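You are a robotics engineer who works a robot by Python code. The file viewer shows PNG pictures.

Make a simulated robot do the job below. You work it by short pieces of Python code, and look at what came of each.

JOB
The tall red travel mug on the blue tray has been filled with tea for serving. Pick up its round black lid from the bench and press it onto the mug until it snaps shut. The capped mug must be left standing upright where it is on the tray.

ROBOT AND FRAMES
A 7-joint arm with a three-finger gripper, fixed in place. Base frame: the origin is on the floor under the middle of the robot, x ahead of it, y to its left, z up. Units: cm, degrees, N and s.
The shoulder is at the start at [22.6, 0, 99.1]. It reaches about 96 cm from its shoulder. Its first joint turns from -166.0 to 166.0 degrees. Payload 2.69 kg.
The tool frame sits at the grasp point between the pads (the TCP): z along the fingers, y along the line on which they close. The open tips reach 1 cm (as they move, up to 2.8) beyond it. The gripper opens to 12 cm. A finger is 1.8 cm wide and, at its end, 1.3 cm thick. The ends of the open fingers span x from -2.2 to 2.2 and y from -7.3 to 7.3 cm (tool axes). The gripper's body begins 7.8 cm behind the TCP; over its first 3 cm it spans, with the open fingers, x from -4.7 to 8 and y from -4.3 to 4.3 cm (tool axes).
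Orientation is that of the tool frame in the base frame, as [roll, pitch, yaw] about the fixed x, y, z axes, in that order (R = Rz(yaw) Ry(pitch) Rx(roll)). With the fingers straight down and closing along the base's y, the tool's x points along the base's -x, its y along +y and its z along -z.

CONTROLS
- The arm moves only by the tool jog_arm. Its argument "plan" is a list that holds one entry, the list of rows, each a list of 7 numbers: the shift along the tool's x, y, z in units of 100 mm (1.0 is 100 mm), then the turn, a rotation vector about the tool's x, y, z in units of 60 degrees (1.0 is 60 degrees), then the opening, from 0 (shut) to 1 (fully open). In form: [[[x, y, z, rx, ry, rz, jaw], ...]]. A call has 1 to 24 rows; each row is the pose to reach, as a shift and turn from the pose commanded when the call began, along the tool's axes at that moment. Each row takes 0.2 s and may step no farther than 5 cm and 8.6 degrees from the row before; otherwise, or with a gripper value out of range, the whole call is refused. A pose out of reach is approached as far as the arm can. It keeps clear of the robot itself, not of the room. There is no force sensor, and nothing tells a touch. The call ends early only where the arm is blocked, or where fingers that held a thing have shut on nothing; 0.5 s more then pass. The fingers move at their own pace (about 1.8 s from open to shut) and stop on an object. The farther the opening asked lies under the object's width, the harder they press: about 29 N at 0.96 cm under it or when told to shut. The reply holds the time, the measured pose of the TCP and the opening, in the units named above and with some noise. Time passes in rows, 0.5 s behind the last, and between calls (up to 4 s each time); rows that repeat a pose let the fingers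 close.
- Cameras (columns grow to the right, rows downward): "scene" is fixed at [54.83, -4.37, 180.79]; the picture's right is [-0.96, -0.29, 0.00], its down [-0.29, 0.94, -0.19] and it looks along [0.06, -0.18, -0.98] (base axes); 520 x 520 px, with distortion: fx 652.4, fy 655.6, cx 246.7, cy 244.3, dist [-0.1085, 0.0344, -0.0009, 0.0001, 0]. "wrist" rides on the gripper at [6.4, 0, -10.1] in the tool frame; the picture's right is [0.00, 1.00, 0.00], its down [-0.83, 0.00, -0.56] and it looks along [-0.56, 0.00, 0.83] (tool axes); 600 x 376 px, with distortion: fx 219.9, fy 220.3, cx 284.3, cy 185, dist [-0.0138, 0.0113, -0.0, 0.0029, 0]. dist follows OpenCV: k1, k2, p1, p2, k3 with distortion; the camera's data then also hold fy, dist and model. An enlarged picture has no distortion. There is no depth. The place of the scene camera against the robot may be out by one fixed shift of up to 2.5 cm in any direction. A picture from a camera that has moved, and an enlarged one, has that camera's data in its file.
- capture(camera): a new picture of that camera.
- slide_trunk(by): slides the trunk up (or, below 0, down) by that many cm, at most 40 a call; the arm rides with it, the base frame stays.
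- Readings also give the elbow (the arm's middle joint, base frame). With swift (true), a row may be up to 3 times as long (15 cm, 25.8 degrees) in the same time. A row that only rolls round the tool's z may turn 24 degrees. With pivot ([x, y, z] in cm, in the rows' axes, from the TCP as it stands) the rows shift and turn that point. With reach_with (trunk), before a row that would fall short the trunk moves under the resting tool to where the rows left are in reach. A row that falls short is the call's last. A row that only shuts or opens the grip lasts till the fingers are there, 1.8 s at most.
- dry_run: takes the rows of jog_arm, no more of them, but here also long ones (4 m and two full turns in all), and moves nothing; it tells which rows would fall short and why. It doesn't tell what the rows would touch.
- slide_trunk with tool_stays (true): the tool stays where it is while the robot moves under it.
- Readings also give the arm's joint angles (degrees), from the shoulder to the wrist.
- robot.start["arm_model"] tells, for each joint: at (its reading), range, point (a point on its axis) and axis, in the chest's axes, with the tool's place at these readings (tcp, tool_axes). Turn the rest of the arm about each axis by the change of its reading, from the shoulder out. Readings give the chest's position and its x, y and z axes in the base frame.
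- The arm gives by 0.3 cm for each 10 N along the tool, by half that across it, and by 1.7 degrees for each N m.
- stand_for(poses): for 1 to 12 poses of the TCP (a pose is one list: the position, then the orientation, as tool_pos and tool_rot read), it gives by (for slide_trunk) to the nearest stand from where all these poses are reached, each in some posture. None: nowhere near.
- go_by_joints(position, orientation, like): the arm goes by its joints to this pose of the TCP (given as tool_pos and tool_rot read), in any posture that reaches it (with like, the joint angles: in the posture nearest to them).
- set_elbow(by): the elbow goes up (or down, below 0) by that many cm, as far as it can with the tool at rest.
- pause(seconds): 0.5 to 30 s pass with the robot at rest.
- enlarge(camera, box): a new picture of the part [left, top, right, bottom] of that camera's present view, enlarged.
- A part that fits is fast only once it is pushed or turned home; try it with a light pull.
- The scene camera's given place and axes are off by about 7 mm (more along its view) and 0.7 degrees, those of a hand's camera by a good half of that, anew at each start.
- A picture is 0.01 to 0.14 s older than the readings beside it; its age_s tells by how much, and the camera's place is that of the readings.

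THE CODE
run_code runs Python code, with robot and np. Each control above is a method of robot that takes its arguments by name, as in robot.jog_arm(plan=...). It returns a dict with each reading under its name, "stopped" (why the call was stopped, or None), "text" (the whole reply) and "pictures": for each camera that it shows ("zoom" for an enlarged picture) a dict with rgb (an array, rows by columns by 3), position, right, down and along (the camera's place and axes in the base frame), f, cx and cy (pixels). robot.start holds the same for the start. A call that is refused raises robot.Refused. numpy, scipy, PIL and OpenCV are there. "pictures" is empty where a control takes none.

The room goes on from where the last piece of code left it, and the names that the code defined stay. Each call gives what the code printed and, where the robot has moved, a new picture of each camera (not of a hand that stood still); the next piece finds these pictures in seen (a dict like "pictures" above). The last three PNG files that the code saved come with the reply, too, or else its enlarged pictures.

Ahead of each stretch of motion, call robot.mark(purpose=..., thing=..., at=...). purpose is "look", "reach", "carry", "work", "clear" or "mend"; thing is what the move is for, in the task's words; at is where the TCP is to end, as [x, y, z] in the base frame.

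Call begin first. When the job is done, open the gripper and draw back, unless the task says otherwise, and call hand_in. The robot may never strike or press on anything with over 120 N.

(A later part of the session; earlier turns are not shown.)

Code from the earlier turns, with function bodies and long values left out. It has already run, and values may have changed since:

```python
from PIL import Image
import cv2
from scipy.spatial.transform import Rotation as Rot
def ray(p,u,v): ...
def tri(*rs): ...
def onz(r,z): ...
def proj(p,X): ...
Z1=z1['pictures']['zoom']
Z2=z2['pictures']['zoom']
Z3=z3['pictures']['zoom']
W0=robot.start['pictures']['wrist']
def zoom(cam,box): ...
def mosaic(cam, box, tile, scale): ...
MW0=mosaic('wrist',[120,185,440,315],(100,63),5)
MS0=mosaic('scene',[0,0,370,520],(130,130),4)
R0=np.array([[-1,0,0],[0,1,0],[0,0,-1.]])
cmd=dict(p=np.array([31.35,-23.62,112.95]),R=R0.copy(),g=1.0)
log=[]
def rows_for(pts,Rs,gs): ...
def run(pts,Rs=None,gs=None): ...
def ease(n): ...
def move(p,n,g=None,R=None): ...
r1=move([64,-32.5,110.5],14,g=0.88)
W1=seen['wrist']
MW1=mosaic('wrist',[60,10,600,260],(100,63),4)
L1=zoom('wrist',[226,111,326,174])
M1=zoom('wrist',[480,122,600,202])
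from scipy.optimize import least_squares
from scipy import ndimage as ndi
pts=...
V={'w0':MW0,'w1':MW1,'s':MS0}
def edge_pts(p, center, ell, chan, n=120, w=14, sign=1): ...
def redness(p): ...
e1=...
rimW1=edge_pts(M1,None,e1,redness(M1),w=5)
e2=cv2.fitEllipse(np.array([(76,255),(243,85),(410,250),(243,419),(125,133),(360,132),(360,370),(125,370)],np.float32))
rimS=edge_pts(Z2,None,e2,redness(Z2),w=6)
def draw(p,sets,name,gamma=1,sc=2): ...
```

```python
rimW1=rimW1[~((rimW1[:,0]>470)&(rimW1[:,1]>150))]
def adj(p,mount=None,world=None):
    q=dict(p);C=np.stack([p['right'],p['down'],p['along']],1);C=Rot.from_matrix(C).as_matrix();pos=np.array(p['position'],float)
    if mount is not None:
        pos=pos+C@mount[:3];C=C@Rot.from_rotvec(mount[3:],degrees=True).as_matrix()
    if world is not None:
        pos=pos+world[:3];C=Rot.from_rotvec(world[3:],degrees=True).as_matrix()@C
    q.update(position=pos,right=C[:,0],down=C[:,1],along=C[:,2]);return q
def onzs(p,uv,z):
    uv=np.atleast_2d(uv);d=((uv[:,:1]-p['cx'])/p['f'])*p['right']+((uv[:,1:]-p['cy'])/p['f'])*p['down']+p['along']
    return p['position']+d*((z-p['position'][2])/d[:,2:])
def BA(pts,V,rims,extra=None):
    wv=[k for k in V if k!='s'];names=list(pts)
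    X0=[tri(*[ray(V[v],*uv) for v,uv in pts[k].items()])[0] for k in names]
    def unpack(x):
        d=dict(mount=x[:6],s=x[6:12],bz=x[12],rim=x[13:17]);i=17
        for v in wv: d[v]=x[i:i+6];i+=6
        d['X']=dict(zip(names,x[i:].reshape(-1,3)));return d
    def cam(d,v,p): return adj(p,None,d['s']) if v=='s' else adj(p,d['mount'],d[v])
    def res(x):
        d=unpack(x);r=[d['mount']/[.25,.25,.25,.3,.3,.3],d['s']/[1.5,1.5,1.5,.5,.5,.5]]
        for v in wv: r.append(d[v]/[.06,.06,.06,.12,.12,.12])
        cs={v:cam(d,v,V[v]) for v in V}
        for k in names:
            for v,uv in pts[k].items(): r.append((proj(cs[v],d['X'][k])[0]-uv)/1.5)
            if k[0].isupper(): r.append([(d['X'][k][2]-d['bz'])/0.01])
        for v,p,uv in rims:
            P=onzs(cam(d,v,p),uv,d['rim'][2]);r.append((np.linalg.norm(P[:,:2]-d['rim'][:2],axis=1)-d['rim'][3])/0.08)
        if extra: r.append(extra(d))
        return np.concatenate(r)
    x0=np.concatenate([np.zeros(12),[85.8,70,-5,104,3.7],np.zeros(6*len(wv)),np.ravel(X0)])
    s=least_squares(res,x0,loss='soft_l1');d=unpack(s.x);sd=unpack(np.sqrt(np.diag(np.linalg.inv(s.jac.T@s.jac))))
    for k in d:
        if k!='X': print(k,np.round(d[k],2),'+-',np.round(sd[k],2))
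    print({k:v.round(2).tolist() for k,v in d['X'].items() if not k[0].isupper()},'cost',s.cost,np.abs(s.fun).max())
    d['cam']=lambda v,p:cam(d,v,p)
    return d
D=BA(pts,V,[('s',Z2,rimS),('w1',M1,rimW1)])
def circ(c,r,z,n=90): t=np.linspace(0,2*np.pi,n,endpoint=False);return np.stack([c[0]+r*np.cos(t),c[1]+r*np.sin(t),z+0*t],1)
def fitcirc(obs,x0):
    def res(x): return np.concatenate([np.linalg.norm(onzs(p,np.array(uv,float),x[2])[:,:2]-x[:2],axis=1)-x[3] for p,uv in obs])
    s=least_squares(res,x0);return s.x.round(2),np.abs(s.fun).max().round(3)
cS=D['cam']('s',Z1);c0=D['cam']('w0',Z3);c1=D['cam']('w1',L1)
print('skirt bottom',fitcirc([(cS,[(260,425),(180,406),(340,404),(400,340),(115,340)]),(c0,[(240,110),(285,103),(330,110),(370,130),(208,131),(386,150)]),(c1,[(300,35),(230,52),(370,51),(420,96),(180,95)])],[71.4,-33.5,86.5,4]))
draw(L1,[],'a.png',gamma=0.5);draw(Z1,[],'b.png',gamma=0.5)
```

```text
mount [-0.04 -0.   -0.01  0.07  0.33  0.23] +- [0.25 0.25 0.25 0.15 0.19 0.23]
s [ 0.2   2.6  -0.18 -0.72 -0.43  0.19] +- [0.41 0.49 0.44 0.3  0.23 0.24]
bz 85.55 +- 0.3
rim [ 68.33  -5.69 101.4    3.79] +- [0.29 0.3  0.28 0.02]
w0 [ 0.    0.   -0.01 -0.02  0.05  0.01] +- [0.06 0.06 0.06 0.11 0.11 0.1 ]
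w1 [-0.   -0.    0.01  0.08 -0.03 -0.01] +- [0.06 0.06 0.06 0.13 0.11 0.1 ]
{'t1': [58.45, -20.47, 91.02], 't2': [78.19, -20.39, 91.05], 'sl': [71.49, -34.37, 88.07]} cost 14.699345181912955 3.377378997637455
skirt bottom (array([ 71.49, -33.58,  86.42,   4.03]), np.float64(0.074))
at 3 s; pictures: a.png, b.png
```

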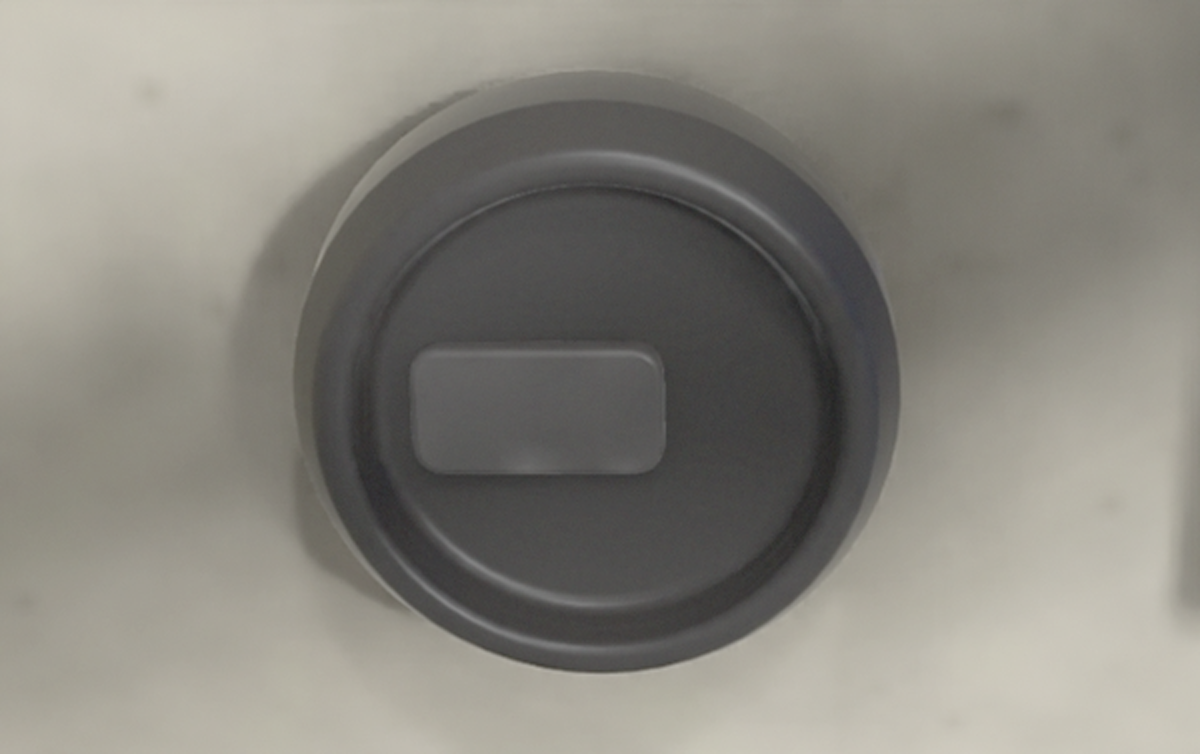

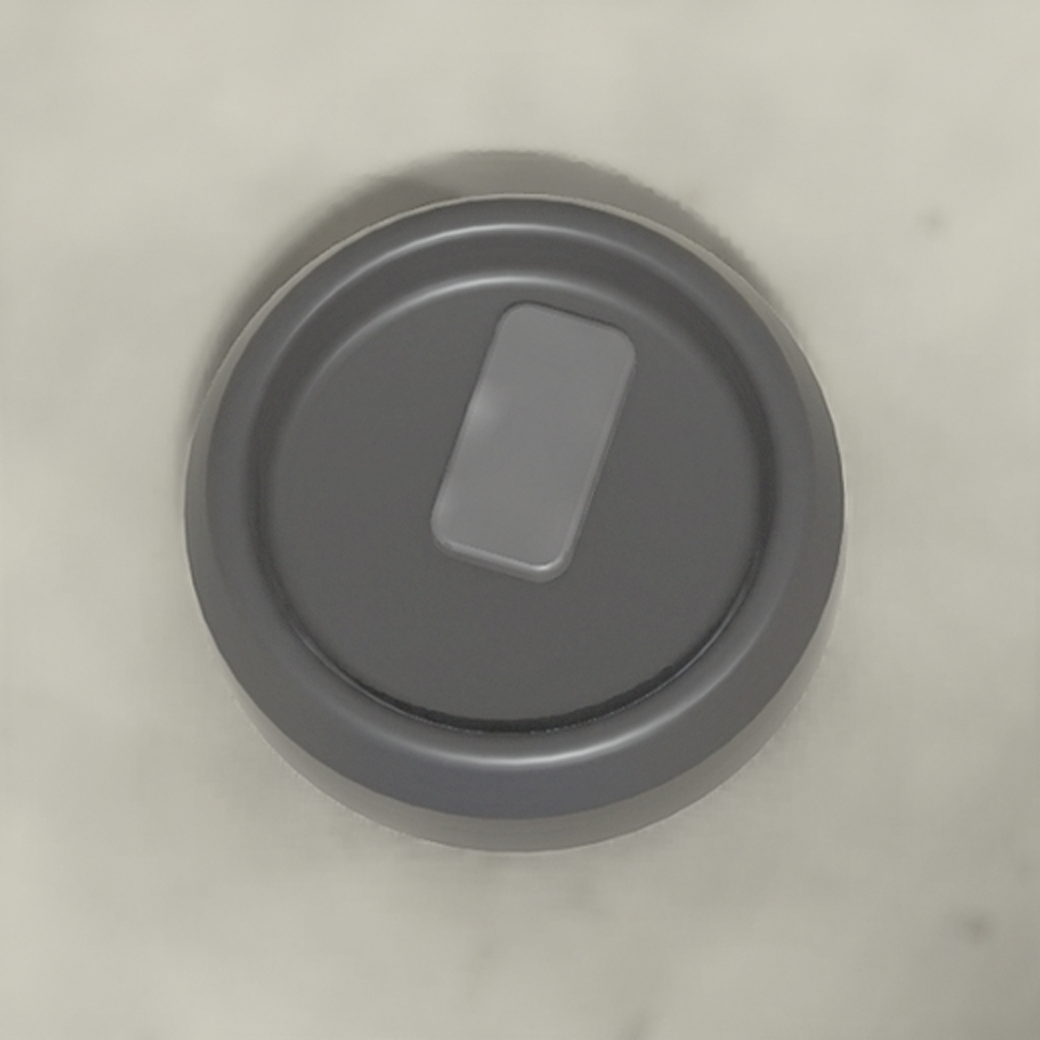

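```python
h=lambda l:[(u/2,v/2) for u,v in l]
print('skirt top',fitcirc([(cS,h([(520,818),(186,510),(843,505),(300,742),(740,738)])),(c0,h([(580,262),(376,385),(781,400),(450,292),(700,295)])),(c1,h([(600,100),(295,385),(900,385),(400,178),(800,180)]))],[71.4,-33.5,87.5,4]))
print('top ring',fitcirc([(cS,h([(520,750),(510,222),(225,490),(793,490)])),(c0,h([(585,312),(590,532),(402,420),(752,420)])),(c1,h([(600,170),(598,660),(335,410),(858,410)]))],[71.4,-33.5,88.5,3.5]))
P=onzs(c0,h([(580,195),(480,219),(735,250),(660,207)]),D['bz']);print('plug r',np.linalg.norm(P[:,:2]-[71.49,-33.58],axis=1))
def toolcam(p,r,mount=None):
    q=adj(p,mount);Rt=Rot.from_euler('xyz',r['tool_rot'],degrees=True).as_matrix()
    q.update(position=Rt.T@(q['position']-r['tool_pos']),right=Rt.T@q['right'],down=Rt.T@q['down'],along=Rt.T@q['along']);return q
for p,r in [(W0,robot.start),(W1,r1)]:
    T=toolcam(p,r);print([T[k].round(4) for k in ['position','right','down','along']])
T=toolcam(MW1,r1,D['mount'])
def ony(p,uv,y):
    o,d=ray(p,*uv);return o+d*(y-o[1])/d[1]
for uv,y in [((556,594),-5.355),((580,692),-5.355),((1282,517),5.355),((1255,620),5.355),((1243,668),5.355),((1221,757),5.355)]:
    print(uv,ony(T,uv,y).round(2))
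FL=zoom('wrist',[120,150,260,240]);FR=zoom('wrist',[330,130,490,260])
draw(FL,[],'a.png',gamma=0.7);draw(FR,[],'b.png',gamma=0.7)
```

```text
skirt top (array([ 71.46, -33.54,  87.87,   4.04]), np.float64(0.125))
top ring (array([ 71.53, -33.56,  88.48,   3.47]), np.float64(0.051))
plug r [3.34133957 3.36894654 3.4329656  3.36892904]
[array([  6.3921,   0.0121, -10.2412]), array([ 2.8e-03,  1.0e+00, -8.0e-04]), array([-0.8323,  0.0019, -0.5544]), array([-0.5544,  0.0022,  0.8323])]
[array([  6.5144,   0.1662, -10.186 ]), array([0.0034, 1.    , 0.    ]), array([-0.8308,  0.0029, -0.5565]), array([-0.5565,  0.0019,  0.8309])]
(556, 594) [-0.07 -5.36  2.81]
(580, 692) [-2.01 -5.36  2.85]
(1282, 517) [2.05 5.36 0.89]
(1255, 620) [0.49 5.36 0.89]
(1243, 668) [-0.31  5.36  0.88]
(1221, 757) [-1.94  5.36  0.84]
at 3 s; pictures: a.png, b.png
```

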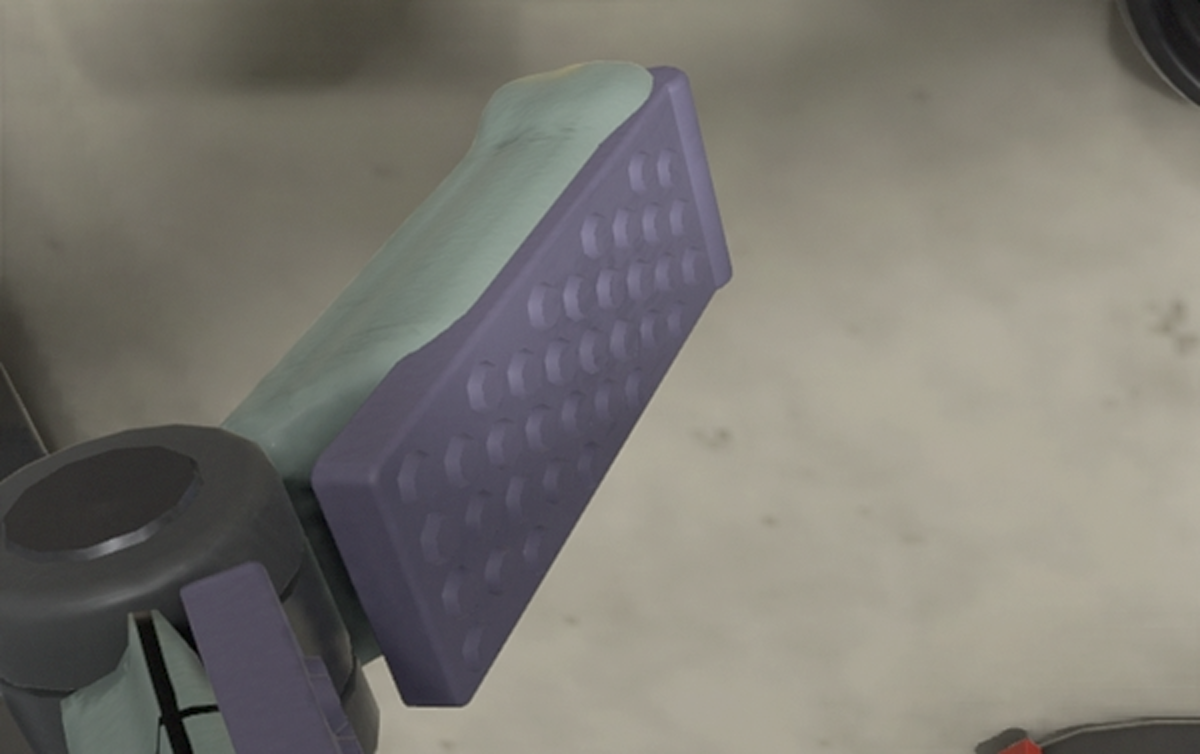

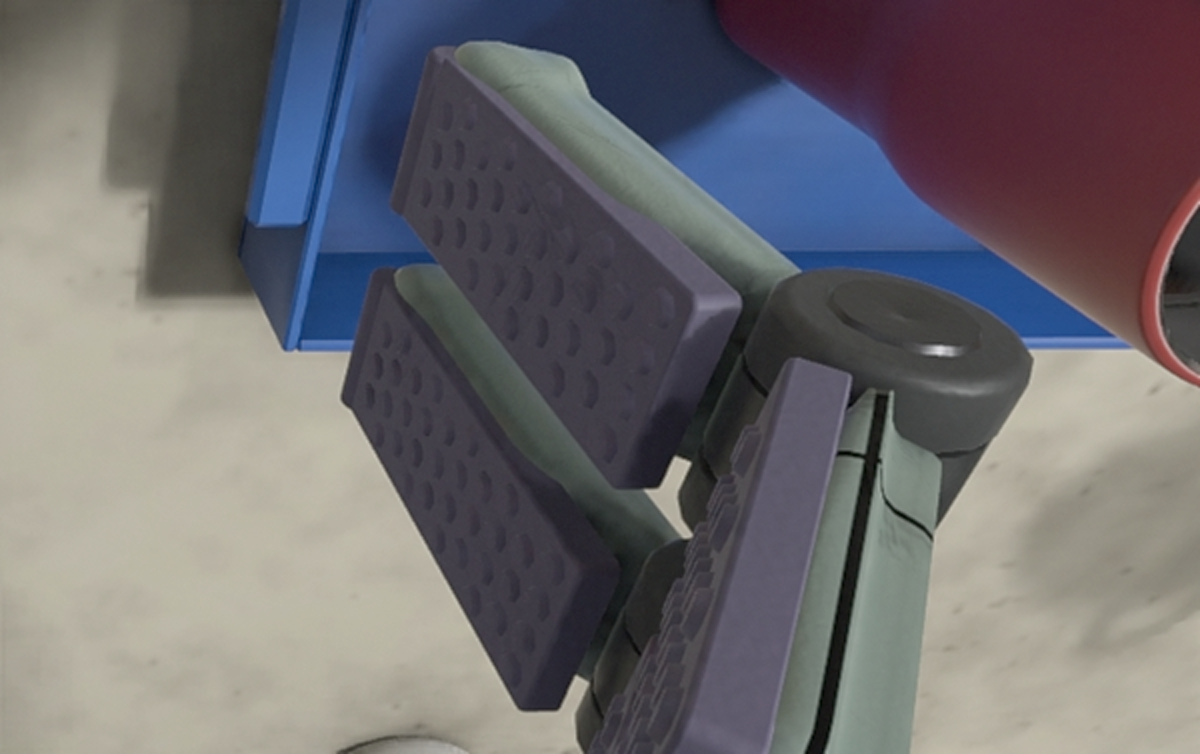

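```python
def crop(p,box,sc,name,gamma=0.7):
    l,t,r,b=box;im=(255*(p['rgb'][t:b,l:r]/255.)**gamma).astype(np.uint8)
    Image.fromarray(cv2.resize(im,None,fx=sc,fy=sc,interpolation=cv2.INTER_CUBIC)).save(name)
crop(W0,[120,150,210,250],10,'a.png');crop(W0,[365,130,475,270],8,'b.png')
print(FL['f'],FL['cx'],FL['cy'],FR['f'],FR['cx'],FR['cy'])
```

```text
913.6 695.6 146.3 637.8 -63.2 159.2
at 3 s; pictures: a.png, b.png
```

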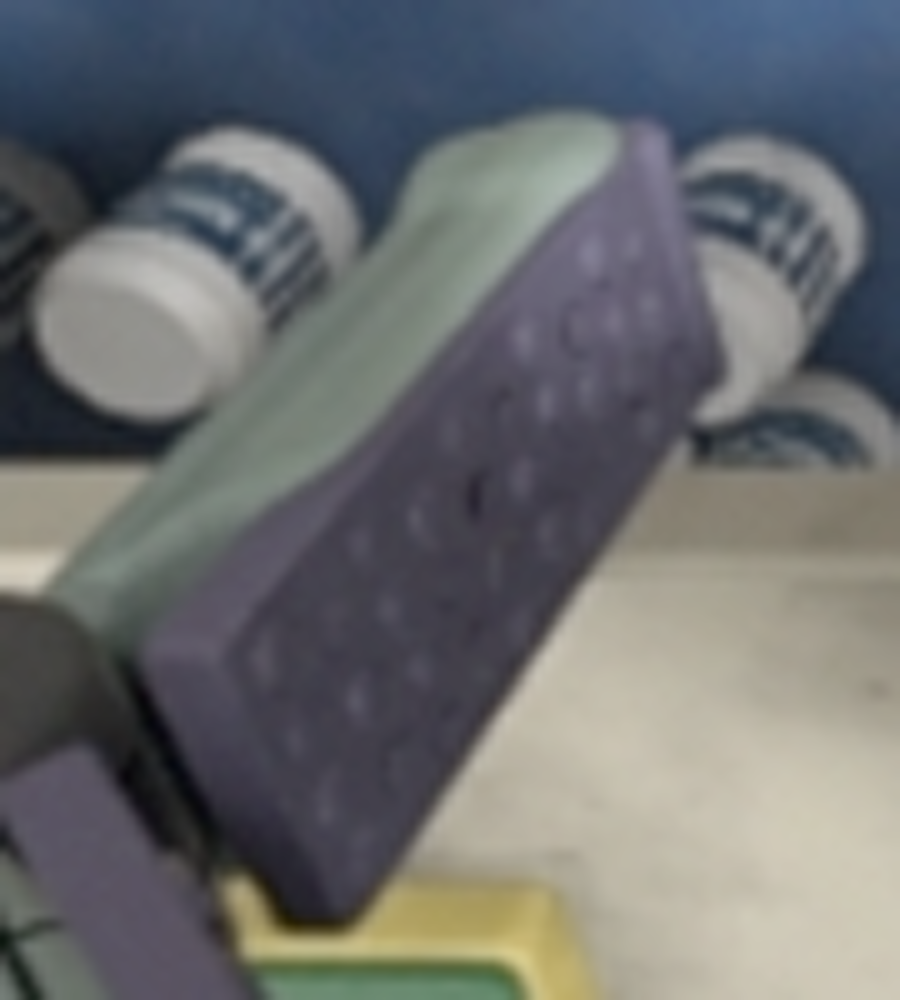

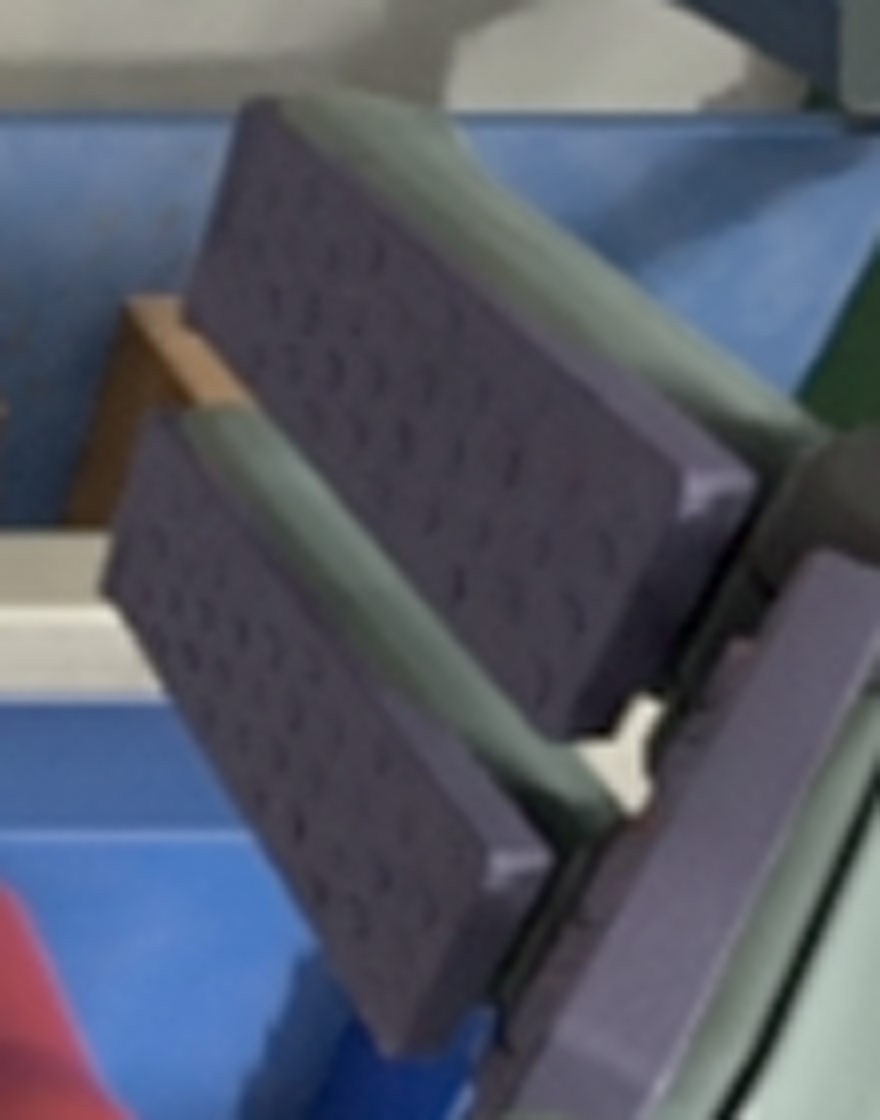

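```python
Cn=Rot.from_matrix(np.stack([[0.003,1,-0.0004],[-0.8315,0.0024,-0.5555],[-0.5555,0.002,0.8315]],1)).as_matrix()
Pn=np.array([6.43,0.05,-10.14])
def tcam(p,mount):
    q=dict(p);q.update(position=Pn,right=Cn[:,0],down=Cn[:,1],along=Cn[:,2]);return adj(q,mount)
a=lambda u,v:(120+(u+.5)/10-.5,150+(v+.5)/10-.5)
b=lambda u,v:(365+(u+.5)/8-.5,130+(v+.5)/8-.5)
tips0=[(W0,a(668,120)),(W0,a(728,380)),(W0,b(248,97)),(W0,b(180,325)),(W0,b(155,408)),(W0,b(98,592))]
tips1=[(FL,(686/2,66/2)),(FL,(735/2,280/2)),(FR,(431/2,46/2)),(FR,(389/2,211/2)),(FR,(373/2,268/2)),(FR,(340/2,403/2))]
def solve_tips(tips,w,mount):
    ds=np.array([ray(tcam(p,mount),*uv)[1] for p,uv in tips]);ds=ds/ds[:,2:]
    kl=-ds[:2,1].mean();kr=ds[2:,1].mean();dep=w/(kl+kr)
    print('k',ds[:,1].round(4),'depth',round(dep,2),'cam y',round(kl*dep-w/2,2),'x rel',(ds[:,0]*dep).round(2),'cam x',-(ds[:2,0]*dep).mean().round(2),-(ds[2:,0]*dep).mean().round(2))
for m in [np.zeros(6),D['mount']]:
    solve_tips(tips0,12.0,m);solve_tips(tips1,10.71,m)
```

```text
k [-0.5011 -0.5072  0.5388  0.5392  0.5393  0.5382] depth 11.51 cam y -0.2 x rel [-6.04 -7.9  -4.78 -6.6  -7.34 -9.15] cam x 6.97 6.97
k [-0.4267 -0.4275  0.4616  0.4622  0.461   0.4629] depth 12.05 cam y -0.21 x rel [-6.07 -7.94 -4.78 -6.64 -7.36 -9.24] cam x 7.01 7.01
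k [-0.4922 -0.4981  0.5474  0.5478  0.5478  0.5466] depth 11.51 cam y -0.3 x rel [-6.   -7.85 -4.78 -6.61 -7.35 -9.17] cam x 6.93 6.98
k [-0.4183 -0.419   0.4697  0.4703  0.4691  0.4708] depth 12.05 cam y -0.31 x rel [-6.03 -7.9  -4.78 -6.65 -7.37 -9.25] cam x 6.97 7.01
at 3 s; pictures: none, as the robot has not moved
```

```python
xs=np.array([.9,-.9,2.19,.39,-.39,-2.19]);sg=np.array([-1,-1,1,1,1,1])
def extra(d):
    r=[]
    for tips,w,z in [(tips0,12.0,0.98),(tips1,10.71,None)]:
        P=np.array([ony(tcam(p,d['mount']),uv,s*w/2) for (p,uv),s in zip(tips,sg)])
        r+=list((P[:,0]-xs)/0.1)+list((P[:,2]-P[:,2].mean())/0.08)
        if z: r.append((P[:,2].mean()-z)/0.08)
    return np.array(r)
D=BA(pts,V,[('s',Z2,rimS),('w1',M1,rimW1)],extra);print(extra(D).round(1),tcam(W0,D['mount'])['position'])
cS=D['cam']('s',Z1);c0=D['cam']('w0',Z3);c1=D['cam']('w1',L1)
print('skirt bottom',fitcirc([(cS,[(260,425),(180,406),(340,404),(400,340),(115,340)]),(c0,[(240,110),(285,103),(330,110),(370,130),(208,131),(386,150)]),(c1,[(300,35),(230,52),(370,51),(420,96),(180,95)])],[71.4,-33.5,86.5,4]))
print('skirt top',fitcirc([(cS,h([(520,818),(186,510),(843,505),(300,742),(740,738)])),(c0,h([(580,262),(376,385),(781,400),(450,292),(700,295)])),(c1,h([(600,100),(295,385),(900,385),(400,178),(800,180)]))],[71.4,-33.5,87.5,4]))
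print('top ring',fitcirc([(cS,h([(520,750),(510,222),(225,490),(793,490)])),(c0,h([(585,312),(590,532),(402,420),(752,420)])),(c1,h([(600,170),(598,660),(335,410),(858,410)]))],[71.4,-33.5,88.5,3.5]))
# finger arc: tip z against half opening
def arc(x,hw): return 2.8-x[0]+np.sqrt(x[0]**2-(hw-x[1])**2)
s=least_squares(lambda x:[arc(x,6.0)-1.0,arc(x,5.355)-1.55],[6,1.5]);print(s.x,[(w,arc(s.x,w/2).round(2)) for w in [10,9.5,9,8,7.8,6,4,2,0]])
```

```text
mount [-0.34 -0.23 -0.62  0.11  0.31  0.13] +- [0.05 0.06 0.07 0.15 0.18 0.17]
s [-0.3   2.38  0.13 -0.79 -0.38  0.26] +- [0.34 0.44 0.38 0.3  0.23 0.2 ]
bz 85.93 +- 0.19
rim [ 67.76  -5.99 101.76   3.79] +- [0.14 0.14 0.16 0.02]
w0 [ 0.   -0.   -0.   -0.03  0.04 -0.01] +- [0.06 0.06 0.06 0.11 0.11 0.1 ]
w1 [-0.    0.    0.    0.12 -0.04 -0.01] +- [0.06 0.06 0.06 0.14 0.11 0.1 ]
{'t1': [57.89, -20.79, 91.39], 't2': [77.62, -20.69, 91.41], 'sl': [70.95, -34.68, 88.45]} cost 18.74427977618385 3.3706069634852915
[ 0.2  0.5  0.1 -0.2  0.2 -0.1  0.7 -0.9  0.1 -0.1 -0.1  0.2  0.1  0.1
 -0.5  0.1 -0.5 -0.  -0.5  0.3  0.1  0.  -0.2  0.2 -0.4] [  6.96045083  -0.29442704 -10.52693828]
skirt bottom (array([ 70.94, -33.88,  86.8 ,   4.03]), np.float64(0.073))
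skirt top (array([ 70.91, -33.84,  88.26,   4.04]), np.float64(0.128))
top ring (array([ 70.98, -33.86,  88.86,   3.46]), np.float64(0.051))
[6.33342235 1.57729489] [(10, np.float64(1.8)), (9.5, np.float64(1.95)), (9, np.float64(2.09)), (8, np.float64(2.32)), (7.8, np.float64(2.36)), (6, np.float64(2.64)), (4, np.float64(2.79)), (2, np.float64(2.77)), (0, np.float64(2.6))]
at 3 s; pictures: none, as the robot has not moved
```

```python
AM=robot.start['arm_model']
def fk(q,chest=np.array([12.63,-0.09,99.2])):
    R=np.eye(3);t=np.zeros(3);P=[];A=[]
    for i in range(7):
        p=np.array(AM['point'][i]);ax=np.array(AM['axis'][i]);ax/=np.linalg.norm(ax)
        P.append(R@p+t+chest);A.append(R@ax)
        Ri=Rot.from_rotvec(ax*np.radians(q[i]-AM['at'][i])).as_matrix()
        t=t+R@(p-Ri@p);R=R@Ri
    return R@AM['tcp']+t+chest,R@np.array(AM['tool_axes']).T,np.array(P),np.array(A)
lo,hi=np.array(AM['range']).T
def track(q,path,R=R0):
    q=np.array(q,float);out=[]
    for p in path:
        for it in range(30):
            t,Rq,P,A=fk(q);e=np.r_[(p-t)/30,Rot.from_matrix(R@Rq.T).as_rotvec()]
            J=np.r_[np.cross(A,t-P).T/30,A.T];dq=np.degrees(np.linalg.pinv(J)@e)
            bad=((q+dq>hi+.8)&(dq>0))|((q+dq<lo-.8)&(dq<0))
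            if bad.any(): J[:,bad]=0;dq=np.degrees(np.linalg.pinv(J)@e)
            q+=dq*.5
        out.append(q.copy())
    return out
qs=track(robot.start['joint angles'],np.linspace([31.3,-23.6,113],[64,-32.5,110.5],30));print(qs[-1].round(1),r1['joint angles'])
def clear(q):
    t,Rq,P,A=fk(q);seg=np.linspace(P[3],P[5],30);rim=circ(D['rim'],4,D['rim'][2])
    return P[3].round(1),np.linalg.norm(seg[:,None]-rim[None],axis=2).min().round(1)
qs=track(r1['joint angles'],np.linspace([64,-32.5,110.5],[70.94,-33.87,89.3],21))
for q in qs[::5]: print(q.round(1),clear(q))
d=robot.dry_run(plan=[rows_for([[70.94,-33.87,89.3]],[R0],[0.85])]);print(d)
```

```text
[ -2.4 118.1  70.7  69.9  67.7 115.8 102.4] [-2.2, 118.3, 71.1, 69.4, 67.4, 115.8, 103.0]
[ -2.5 118.3  71.   69.9  67.4 115.6 102.5] (array([ 53.9,  -2.1, 117.3]), np.float64(18.7))
[ -4.  113.8  73.4  74.2  70.1 111.1 102.5] (array([ 55.3,  -1.2, 114.6]), np.float64(15.9))
[ -4.8 109.5  76.4  76.9  73.3 106.9 103.1] (array([ 56.5,  -0.7, 112. ]), np.float64(13.0))
[ -5.  105.3  79.7  78.   76.8 102.9 104.1] (array([ 57.4,  -0.5, 109.3]), np.float64(10.0))
[ -4.8 101.3  83.2  77.7  80.3  99.  105.7] (array([ 58. ,  -0.7, 106.6]), np.float64(6.9))
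{'stopped': None, 'text': 'every row is in reach', 'every row is in reach': '', 'pictures': {}}
at 3 s; pictures: scene, wrist
```

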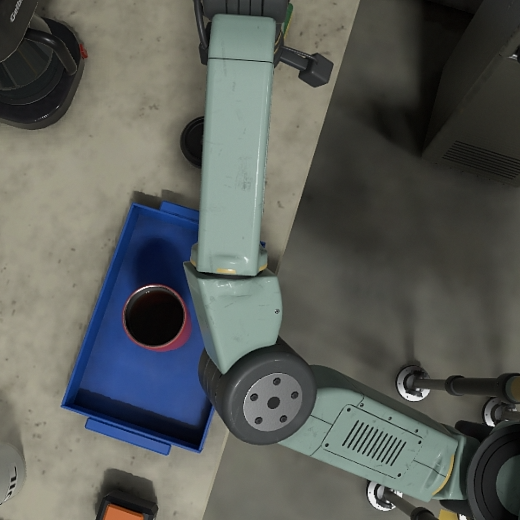

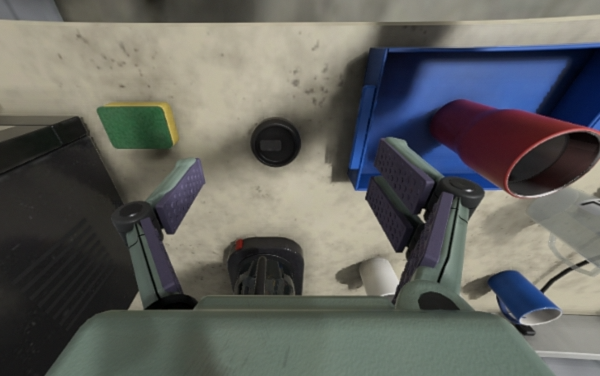

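```python
def raise_elbow(q,by):
    q=np.array(q,float);t0=fk(q)[0];z0=fk(q)[2][3][2]
    for it in range(400):
        t,Rq,P,A=fk(q)
        if P[3][2]-z0>=by: break
        J=np.r_[np.cross(A,t-P).T/30,A.T];n=np.linalg.svd(J)[2][-1]
        if fk(q+n*.1)[2][3][2]<P[3][2]: n=-n
        q2=q+n*.5
        if ((q2>hi)&(n>0)).any() or ((q2<lo)&(n<0)).any(): break
        q=q2
    return q
G=np.array([70.94,-33.87,89.3])
q=raise_elbow(r1['joint angles'],8);print('now',q.round(1),clear(q))
qg=track(q,np.linspace([64,-32.5,110.5],G,21))[-1];print(' ->',qg.round(1),clear(qg))
qp=track(r1['joint angles'],np.linspace([64,-32.5,110.5],G+[0,0,9],15))[-1];print('pre',qp.round(1),clear(qp))
for by in [5,7]:
    q=raise_elbow(qp,by);print(by,q.round(1),clear(q))
    qg=track(q,np.linspace(G+[0,0,9],G,10))[-1];print(' ->',qg.round(1),clear(qg))
    qc=track(qg,np.r_[np.linspace(G,G+[0,4,19],12),np.linspace(G+[0,4,19],[67.8,-6,108],12)])
    for q in qc[5::6]: print('    ',q.round(1),clear(q))
```

```text
now [ -4.  124.   78.7  69.4  60.  110.5 105.8] (array([ 52.3,  -1.5, 119.9]), np.float64(21.8))
 -> [ -5.1 107.5  90.8  77.7  72.8  92.9 107.1] (array([ 57.2,  -0.6, 110. ]), np.float64(9.6))
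pre [ -1.9 108.1  79.   69.6  76.3 106.1 108.6] (array([ 56.7,  -2.4, 111. ]), np.float64(11.7))
5 [ -2.7 118.4  93.6  69.6  62.1  96.5 112.3] (array([ 54.5,  -2.1, 116.1]), np.float64(16.7))
 -> [ -4.7 112.7  97.4  77.7  66.3  88.1 108.9] (array([ 56.2,  -0.8, 112.6]), np.float64(11.8))
     [ -6.1 118.6  92.8  73.   61.8  95.7 112.3] (array([ 54.5,  -0.2, 116.3]), np.float64(16.7))
     [ -4.5 124.6  88.6  61.5  59.2 106.8 117.9] (array([ 52.4,  -1.3, 119.7]), np.float64(21.5))
     [-25.8 124.7  78.9  78.8  56.8 105.4 118.9] (array([ 50.4,   9.5, 120.3]), np.float64(23.9))
     [-47.3 122.1  70.2  90.1  56.3 106.7 126.3] (array([ 45.3,  19.6, 119.3]), np.float64(26.7))
7 [ -2.1 122.5  99.9  69.6  56.3  92.9 114.5] (array([ 53.4,  -2.4, 118. ]), np.float64(18.5))
 -> [ -3.8 117.2 103.6  77.7  60.4  83.9 111. ] (array([ 55.2,  -1.4, 114.9]), np.float64(13.7))
     [ -5.5 123.   99.1  73.   55.9  91.8 114.6] (array([ 53.3,  -0.6, 118.3]), np.float64(18.5))
     [ -4.5 124.8  88.9  61.5  59.  106.6 118. ] (array([ 52.3,  -1.3, 119.8]), np.float64(21.5))
     [-25.8 124.7  78.9  78.8  56.8 105.4 118.9] (array([ 50.4,   9.5, 120.3]), np.float64(23.9))
     [-47.3 122.1  70.2  90.1  56.3 106.7 126.3] (array([ 45.3,  19.6, 119.3]), np.float64(26.7))
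at 3 s; pictures: none, as the robot has not moved
```

```python
robot.mark(purpose='reach',thing='round black lid',at=[float(v) for v in G])
r2=move(G+[0,0,9],7,g=0.82)
r2b=robot.set_elbow(by=6.5);print(r2b['text'],clear(r2b['joint angles']))
MW2=mosaic('wrist',[100,0,480,200],(100,63),3)
L2=zoom('wrist',[230,75,350,170])
Image.fromarray(MW2['rgb']).save('mw2.png');draw(L2,[],'a.png',gamma=0.5)
```

```text
clock: 5.2
tool_pos: [71.0, -33.99, 98.22]
tool_rot: [-180.0, -0.1, 180.0]
gripper_width: 9.93
joint angles: [-1.6, 108.1, 79.1, 69.2, 76.3, 106.3, 108.7]
elbow: [56.81, -2.38, 110.65]
joints allow a turn about the tool's z of: [60.0, -280.0]
trunk travel left (down, up): [-56.8, 4.5]
chest position: [12.63, -0.09, 99.24]
chest axes: [[1.0, 0.0, 0.0001], [0.0, 1.0, 0.0], [-0.0001, 0.0, 1.0]]
stopped None cmd [ 70.94 -33.87  98.3 ] 0.82
clock: 6.3
tool_pos: [70.99, -33.98, 98.24]
tool_rot: [-180.0, 0.0, 180.0]
gripper_width: 9.93
joint angles: [-2.1, 121.0, 97.6, 69.3, 58.4, 94.4, 113.7]
elbow: [53.67, -2.32, 117.34]
trunk travel left (down, up): [-56.8, 4.5]
chest position: [12.64, -0.09, 99.24]
chest axes: [[1.0, 0.0, -0.0002], [0.0, 1.0, 0.0], [0.0002, 0.0, 1.0]] (array([ 53.8,  -2.4, 117.3]), np.float64(17.9))
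at 6 s; pictures: scene, wrist, mw2.png, a.png
```

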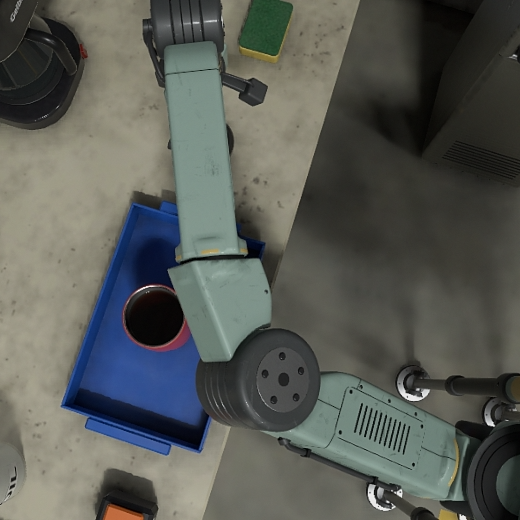

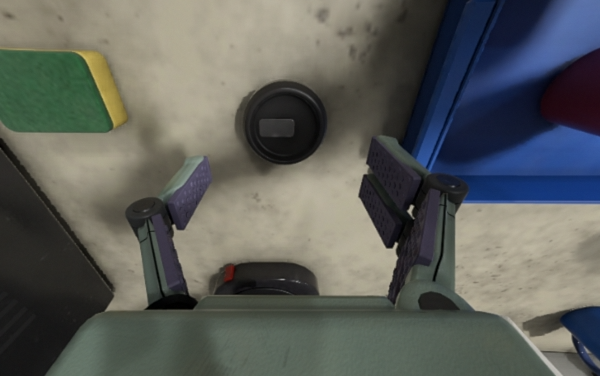

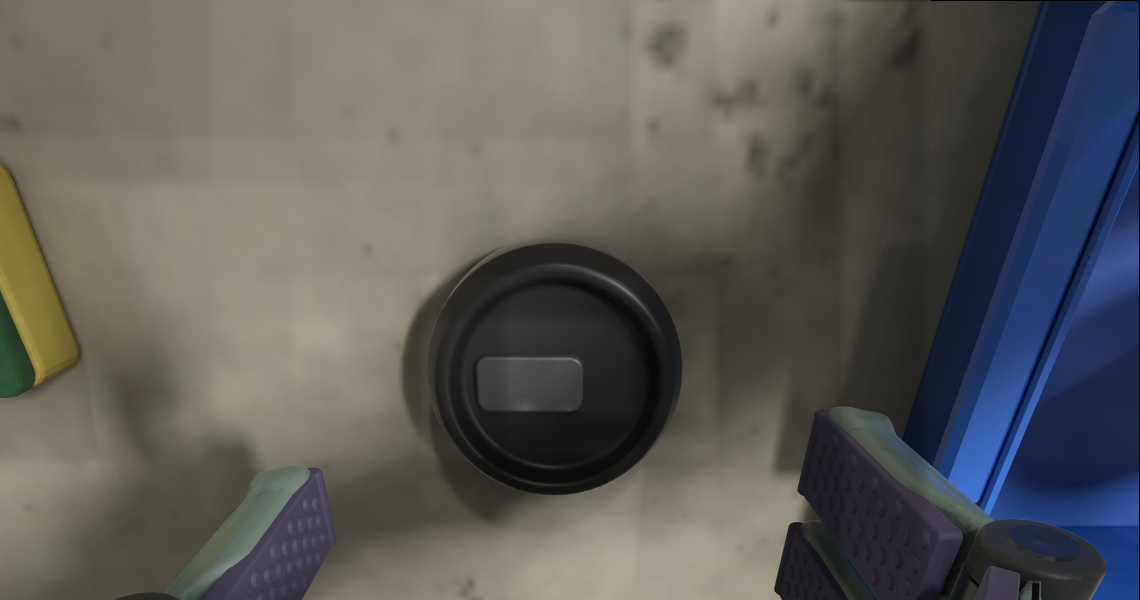

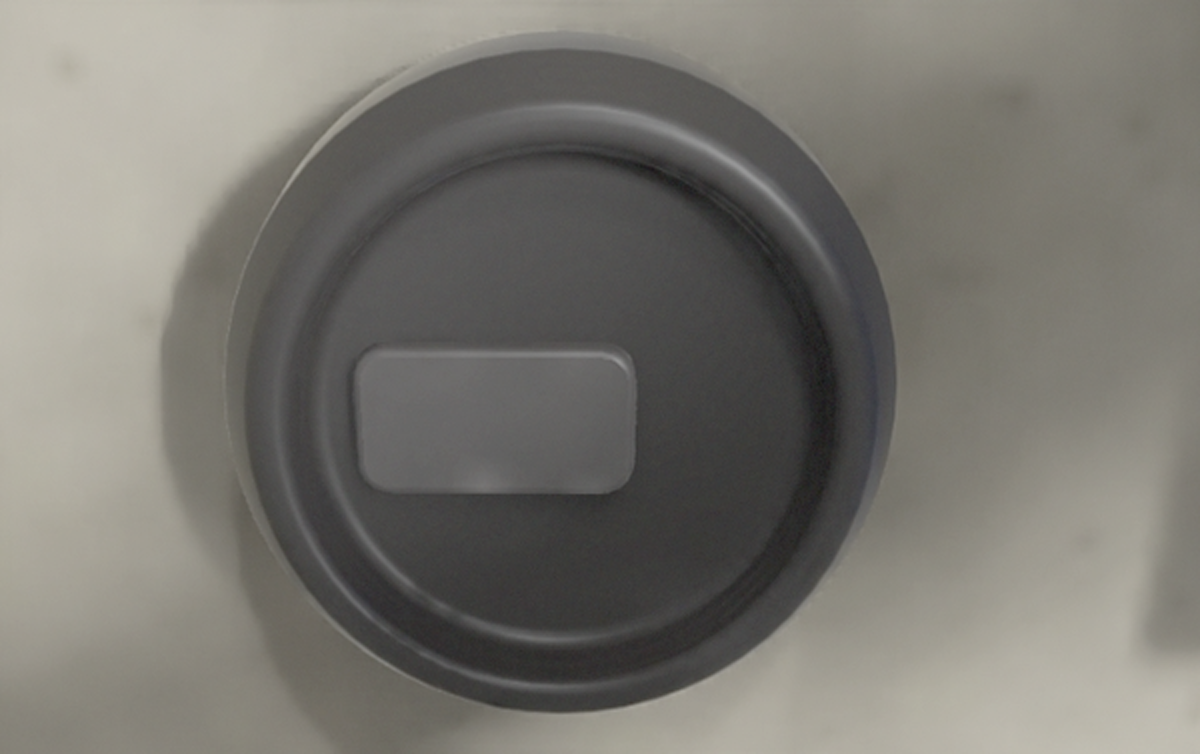

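```python
print(MW2['position'],MW2['right'],MW2['along'])
V['w2']=MW2
pts['B']['w2']=(666,44);pts['D']['w2']=(467,589);pts['sl']['w2']=(529,384)
pts['I']={'w2':(367,249),'w1':(712,434),'s':(965,472)}
pts['J']={'w2':(654,126),'w1':(936,346),'s':(978,702)}
pts['K']={'w2':(393,134),'w1':(735,355)}
D=BA(pts,V,[('s',Z2,rimS),('w1',M1,rimW1)],extra);print(tcam(W0,D['mount'])['position'])
cS=D['cam']('s',Z1);c0=D['cam']('w0',Z3);c1=D['cam']('w1',L1);c2=D['cam']('w2',L2)
st2=h([(560,49),(226,385),(897,385),(330,141),(790,140)])
print('skirt bottom',fitcirc([(cS,[(260,425),(180,406),(340,404),(400,340),(115,340)]),(c0,[(240,110),(285,103),(330,110),(370,130),(208,131),(386,150)]),(c1,[(300,35),(230,52),(370,51),(420,96),(180,95)]),(c2,h([(560,30)]))],[71.4,-33.5,86.5,4]))
print('skirt top',fitcirc([(cS,h([(520,818),(186,510),(843,505),(300,742),(740,738)])),(c0,h([(580,262),(376,385),(781,400),(450,292),(700,295)])),(c1,h([(600,100),(295,385),(900,385),(400,178),(800,180)])),(c2,st2)],[71.4,-33.5,87.5,4]))
print(onzs(c2,np.array(st2),88.26).round(2))
solve_tips([(MW2,uv) for uv in [(323,467),(337,543),(815,410),(797,493),(789,523),(773,593)]],9.93,D['mount'])
```

```text
[ 64.44 -33.76 108.45] [-0.0059  1.     -0.0016] [ 0.5549  0.002  -0.832 ]
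mount [-0.34 -0.23 -0.62  0.09  0.29  0.14] +- [0.05 0.06 0.07 0.14 0.17 0.16]
s [-0.29  2.43  0.11 -0.84 -0.38  0.24] +- [0.32 0.41 0.34 0.27 0.21 0.18]
bz 85.93 +- 0.15
rim [ 67.77  -6.   101.74   3.79] +- [0.11 0.11 0.14 0.02]
w0 [ 0.   -0.   -0.01 -0.03  0.05 -0.01] +- [0.06 0.06 0.06 0.11 0.11 0.09]
w1 [-0.   -0.01  0.01  0.1  -0.03 -0.01] +- [0.05 0.05 0.05 0.11 0.09 0.1 ]
w2 [ 0.    0.01 -0.    0.01 -0.02 -0.01] +- [0.05 0.05 0.05 0.11 0.11 0.11]
{'t1': [57.89, -20.81, 91.39], 't2': [77.63, -20.71, 91.4], 'sl': [70.96, -34.71, 88.44]} cost 20.591752059759976 3.426481870025782
[  6.96445683  -0.28784322 -10.52523706]
skirt bottom (array([ 70.95, -33.91,  86.8 ,   4.03]), np.float64(0.074))
skirt top (array([ 70.93, -33.88,  88.23,   4.04]), np.float64(0.135))
[[ 66.91 -33.95  88.26]
 [ 70.61 -37.92  88.26]
 [ 70.57 -29.88  88.26]
 [ 67.86 -36.5   88.26]
 [ 67.82 -31.39  88.26]]
k [-0.3759 -0.3793  0.4247  0.4273  0.4257  0.4265] depth 12.36 cam y -0.3 x rel [-6.04 -7.9  -4.8  -6.64 -7.39 -9.3 ] cam x 6.97 7.03
at 6 s; pictures: none, as the robot has not moved
```

```python
Gc=np.array([70.92,-33.80,89.3])
robot.mark(purpose='reach',thing='round black lid',at=[70.9,-33.9,89.25])
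P=[cmd['p']+(Gc-cmd['p'])*s for s in ease(7)]
r3=run(P+[Gc,Gc],None,[0.82]*8+[0.0])
print(clear(r3['joint angles']))
L3=zoom('wrist',[170,85,410,250]);draw(L3,[],'a.png',gamma=0.5)
```

```text
clock: 9.1
tool_pos: [70.85, -33.73, 89.42]
tool_rot: [-180.0, 0.0, -179.9]
gripper_width: 8.13
joint angles: [-4.7, 110.4, 94.6, 77.4, 69.1, 90.2, 108.0]
elbow: [56.61, -0.8, 111.27]
joints allow a turn about the tool's z of: [60.0, -280.0]
trunk travel left (down, up): [-56.8, 4.5]
chest position: [12.6, -0.1, 99.1]
chest axes: [[1.0, 0.0, 0.0], [0.0, 1.0, 0.0], [0.0, 0.0, 1.0]]
stopped None cmd [ 70.92 -33.8   89.3 ] 0.0
(array([ 56.6,  -0.8, 111.5]), np.float64(10.9))
at 9 s; pictures: scene, wrist, a.png
```

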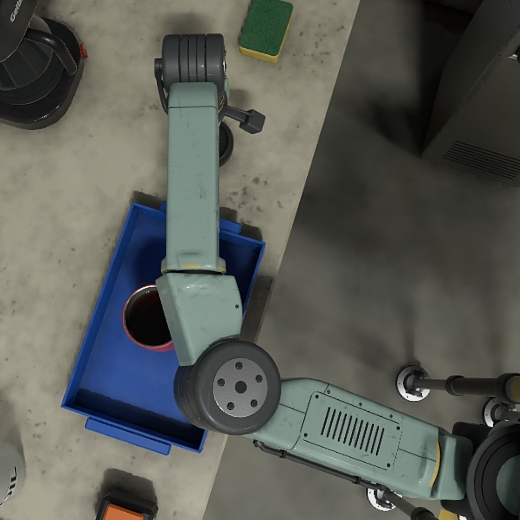

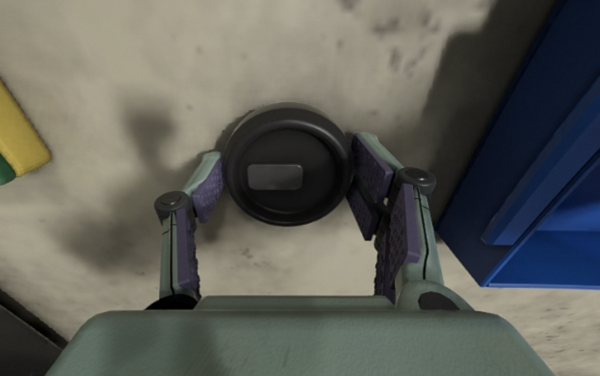

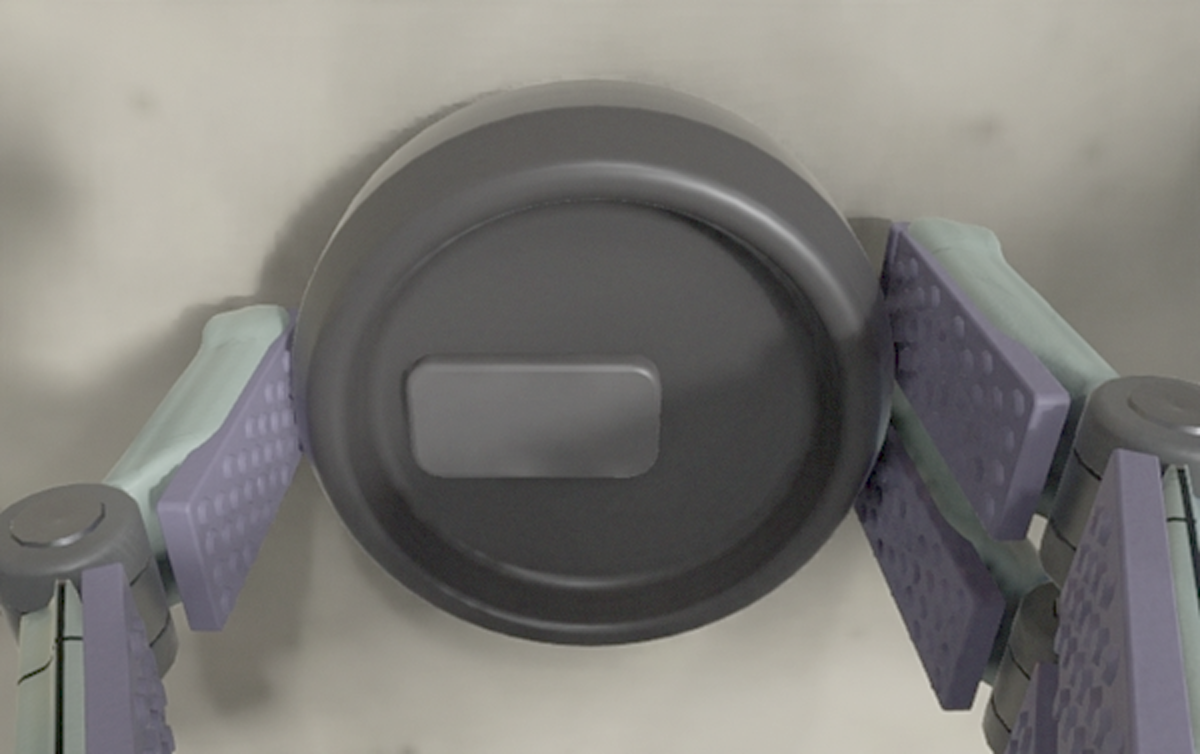

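```python
T3=tcam(L3,D['mount'])
def fit_fixed_r(p,uv,r,x0):
    s=least_squares(lambda x:np.linalg.norm(onzs(p,np.array(uv,float),x[2])[:,:2]-x[:2],axis=1)-r,x0);return s.x.round(2),s.fun.round(2)
print('skirt top in tool',fit_fixed_r(T3,h([(595,105),(294,365),(893,355),(360,205),(830,207)]),4.04,[0,0,1.1]))
print('skirt bottom in tool',onzs(T3,h([(595,79)]),2.55), 'slider',onzs(T3,h([(533,420)]),0.9))
M3=zoom('scene',[110,270,205,365]);draw(M3,[rimS],'a.png')
def bez(P,n):
    t=np.linspace(0,1,400)[:,None];P=[np.array(p,float) for p in P]
    c=(1-t)**3*P[0]+3*(1-t)**2*t*P[1]+3*(1-t)*t*t*P[2]+t**3*P[3]
    L=np.r_[0,np.cumsum(np.linalg.norm(np.diff(c,axis=0),axis=1))]
    return [np.array([np.interp(s*L[-1],L,c[:,k]) for k in range(3)]) for s in ease(n)]
H=np.array([67.77,-5.98,107.3])
path=bez([cmd['p'],cmd['p']+[0,0,22],[69,-22,112.5],H],16)
print(np.round(path,1))
print(robot.dry_run(plan=[rows_for(path,[R0]*16,[0]*16)])['text'])
```

```text
skirt top in tool (array([-0.07,  0.03,  1.21]), array([ 0.01, -0.  ,  0.01,  0.  , -0.02]))
skirt bottom in tool [[3.95727052 0.02661478 2.55      ]] slider [[-0.05448318 -0.78430913  0.9       ]]
[[ 70.9 -33.8  89.8]
 [ 70.9 -33.8  91.1]
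 [ 70.9 -33.7  93.2]
 [ 70.9 -33.4  95.9]
 [ 70.8 -32.7  99.1]
 [ 70.6 -31.6 102.4]
 [ 70.3 -29.5 105.7]
 [ 69.9 -26.5 108.2]
 [ 69.4 -22.8 109.5]
 [ 69.  -19.1 109.9]
 [ 68.6 -15.5 109.6]
 [ 68.3 -12.4 109. ]
 [ 68.1  -9.7 108.4]
 [ 67.9  -7.7 107.8]
 [ 67.8  -6.4 107.4]
 [ 67.8  -6.  107.3]]
every row is in reach
at 9 s; pictures: scene, wrist, a.png
```

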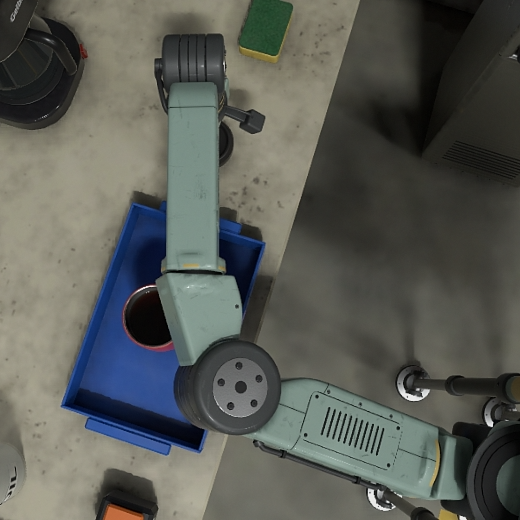

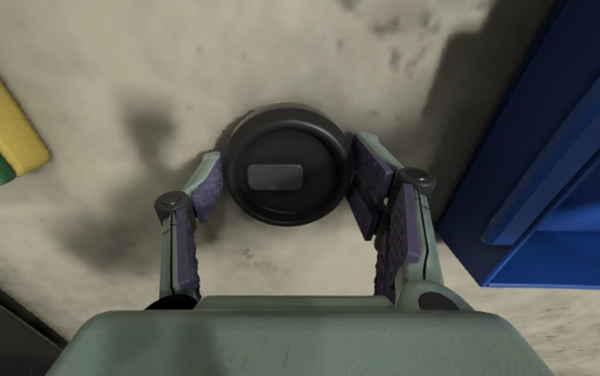

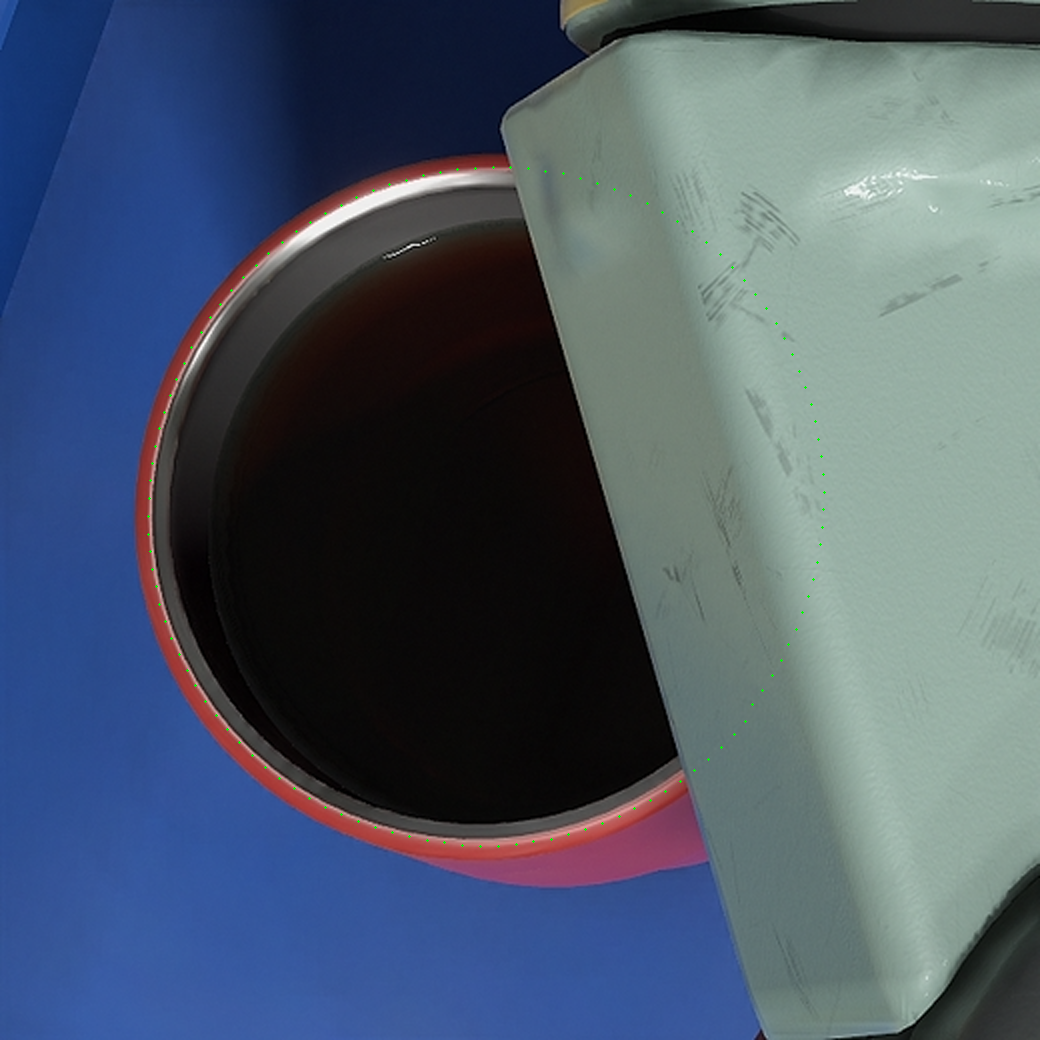

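```python
H=np.array([67.72,-6.0,108.0])
path=bez([cmd['p'],cmd['p']+[0,0,21],[69,-22,112],H],16)
robot.mark(purpose='carry',thing='round black lid',at=[67.7,-6.0,105.2])
r4=run(path)
L4=zoom('wrist',[170,85,410,250]);draw(L4,[],'a.png',gamma=0.5)
R4=zoom('wrist',[220,70,360,158]);draw(R4,[proj(adj(R4,D['mount']),circ(D['rim'],D['rim'][3],D['rim'][2]))],'b.png',gamma=0.7)
M4=zoom('scene',[110,270,205,365]);draw(M4,[rimS],'c.png')
```

```text
clock: 12.6
tool_pos: [67.61, -6.03, 107.93]
tool_rot: [-180.0, 0.0, -179.9]
gripper_width: 8.13
joint angles: [-45.4, 117.9, 66.5, 90.2, 59.9, 110.5, 123.5]
elbow: [46.56, 19.82, 116.9]
joints allow a turn about the tool's z of: [50.0, -300.0]
trunk travel left (down, up): [-56.8, 4.5]
chest position: [12.68, 0.05, 99.04]
chest axes: [[1.0, 0.0, 0.0], [0.0, 1.0, 0.0], [0.0, 0.0, 1.0]]
stopped None cmd [ 67.72  -6.   108.  ] 0.0
at 13 s; pictures: scene, wrist, a.png, b.png, c.png
```

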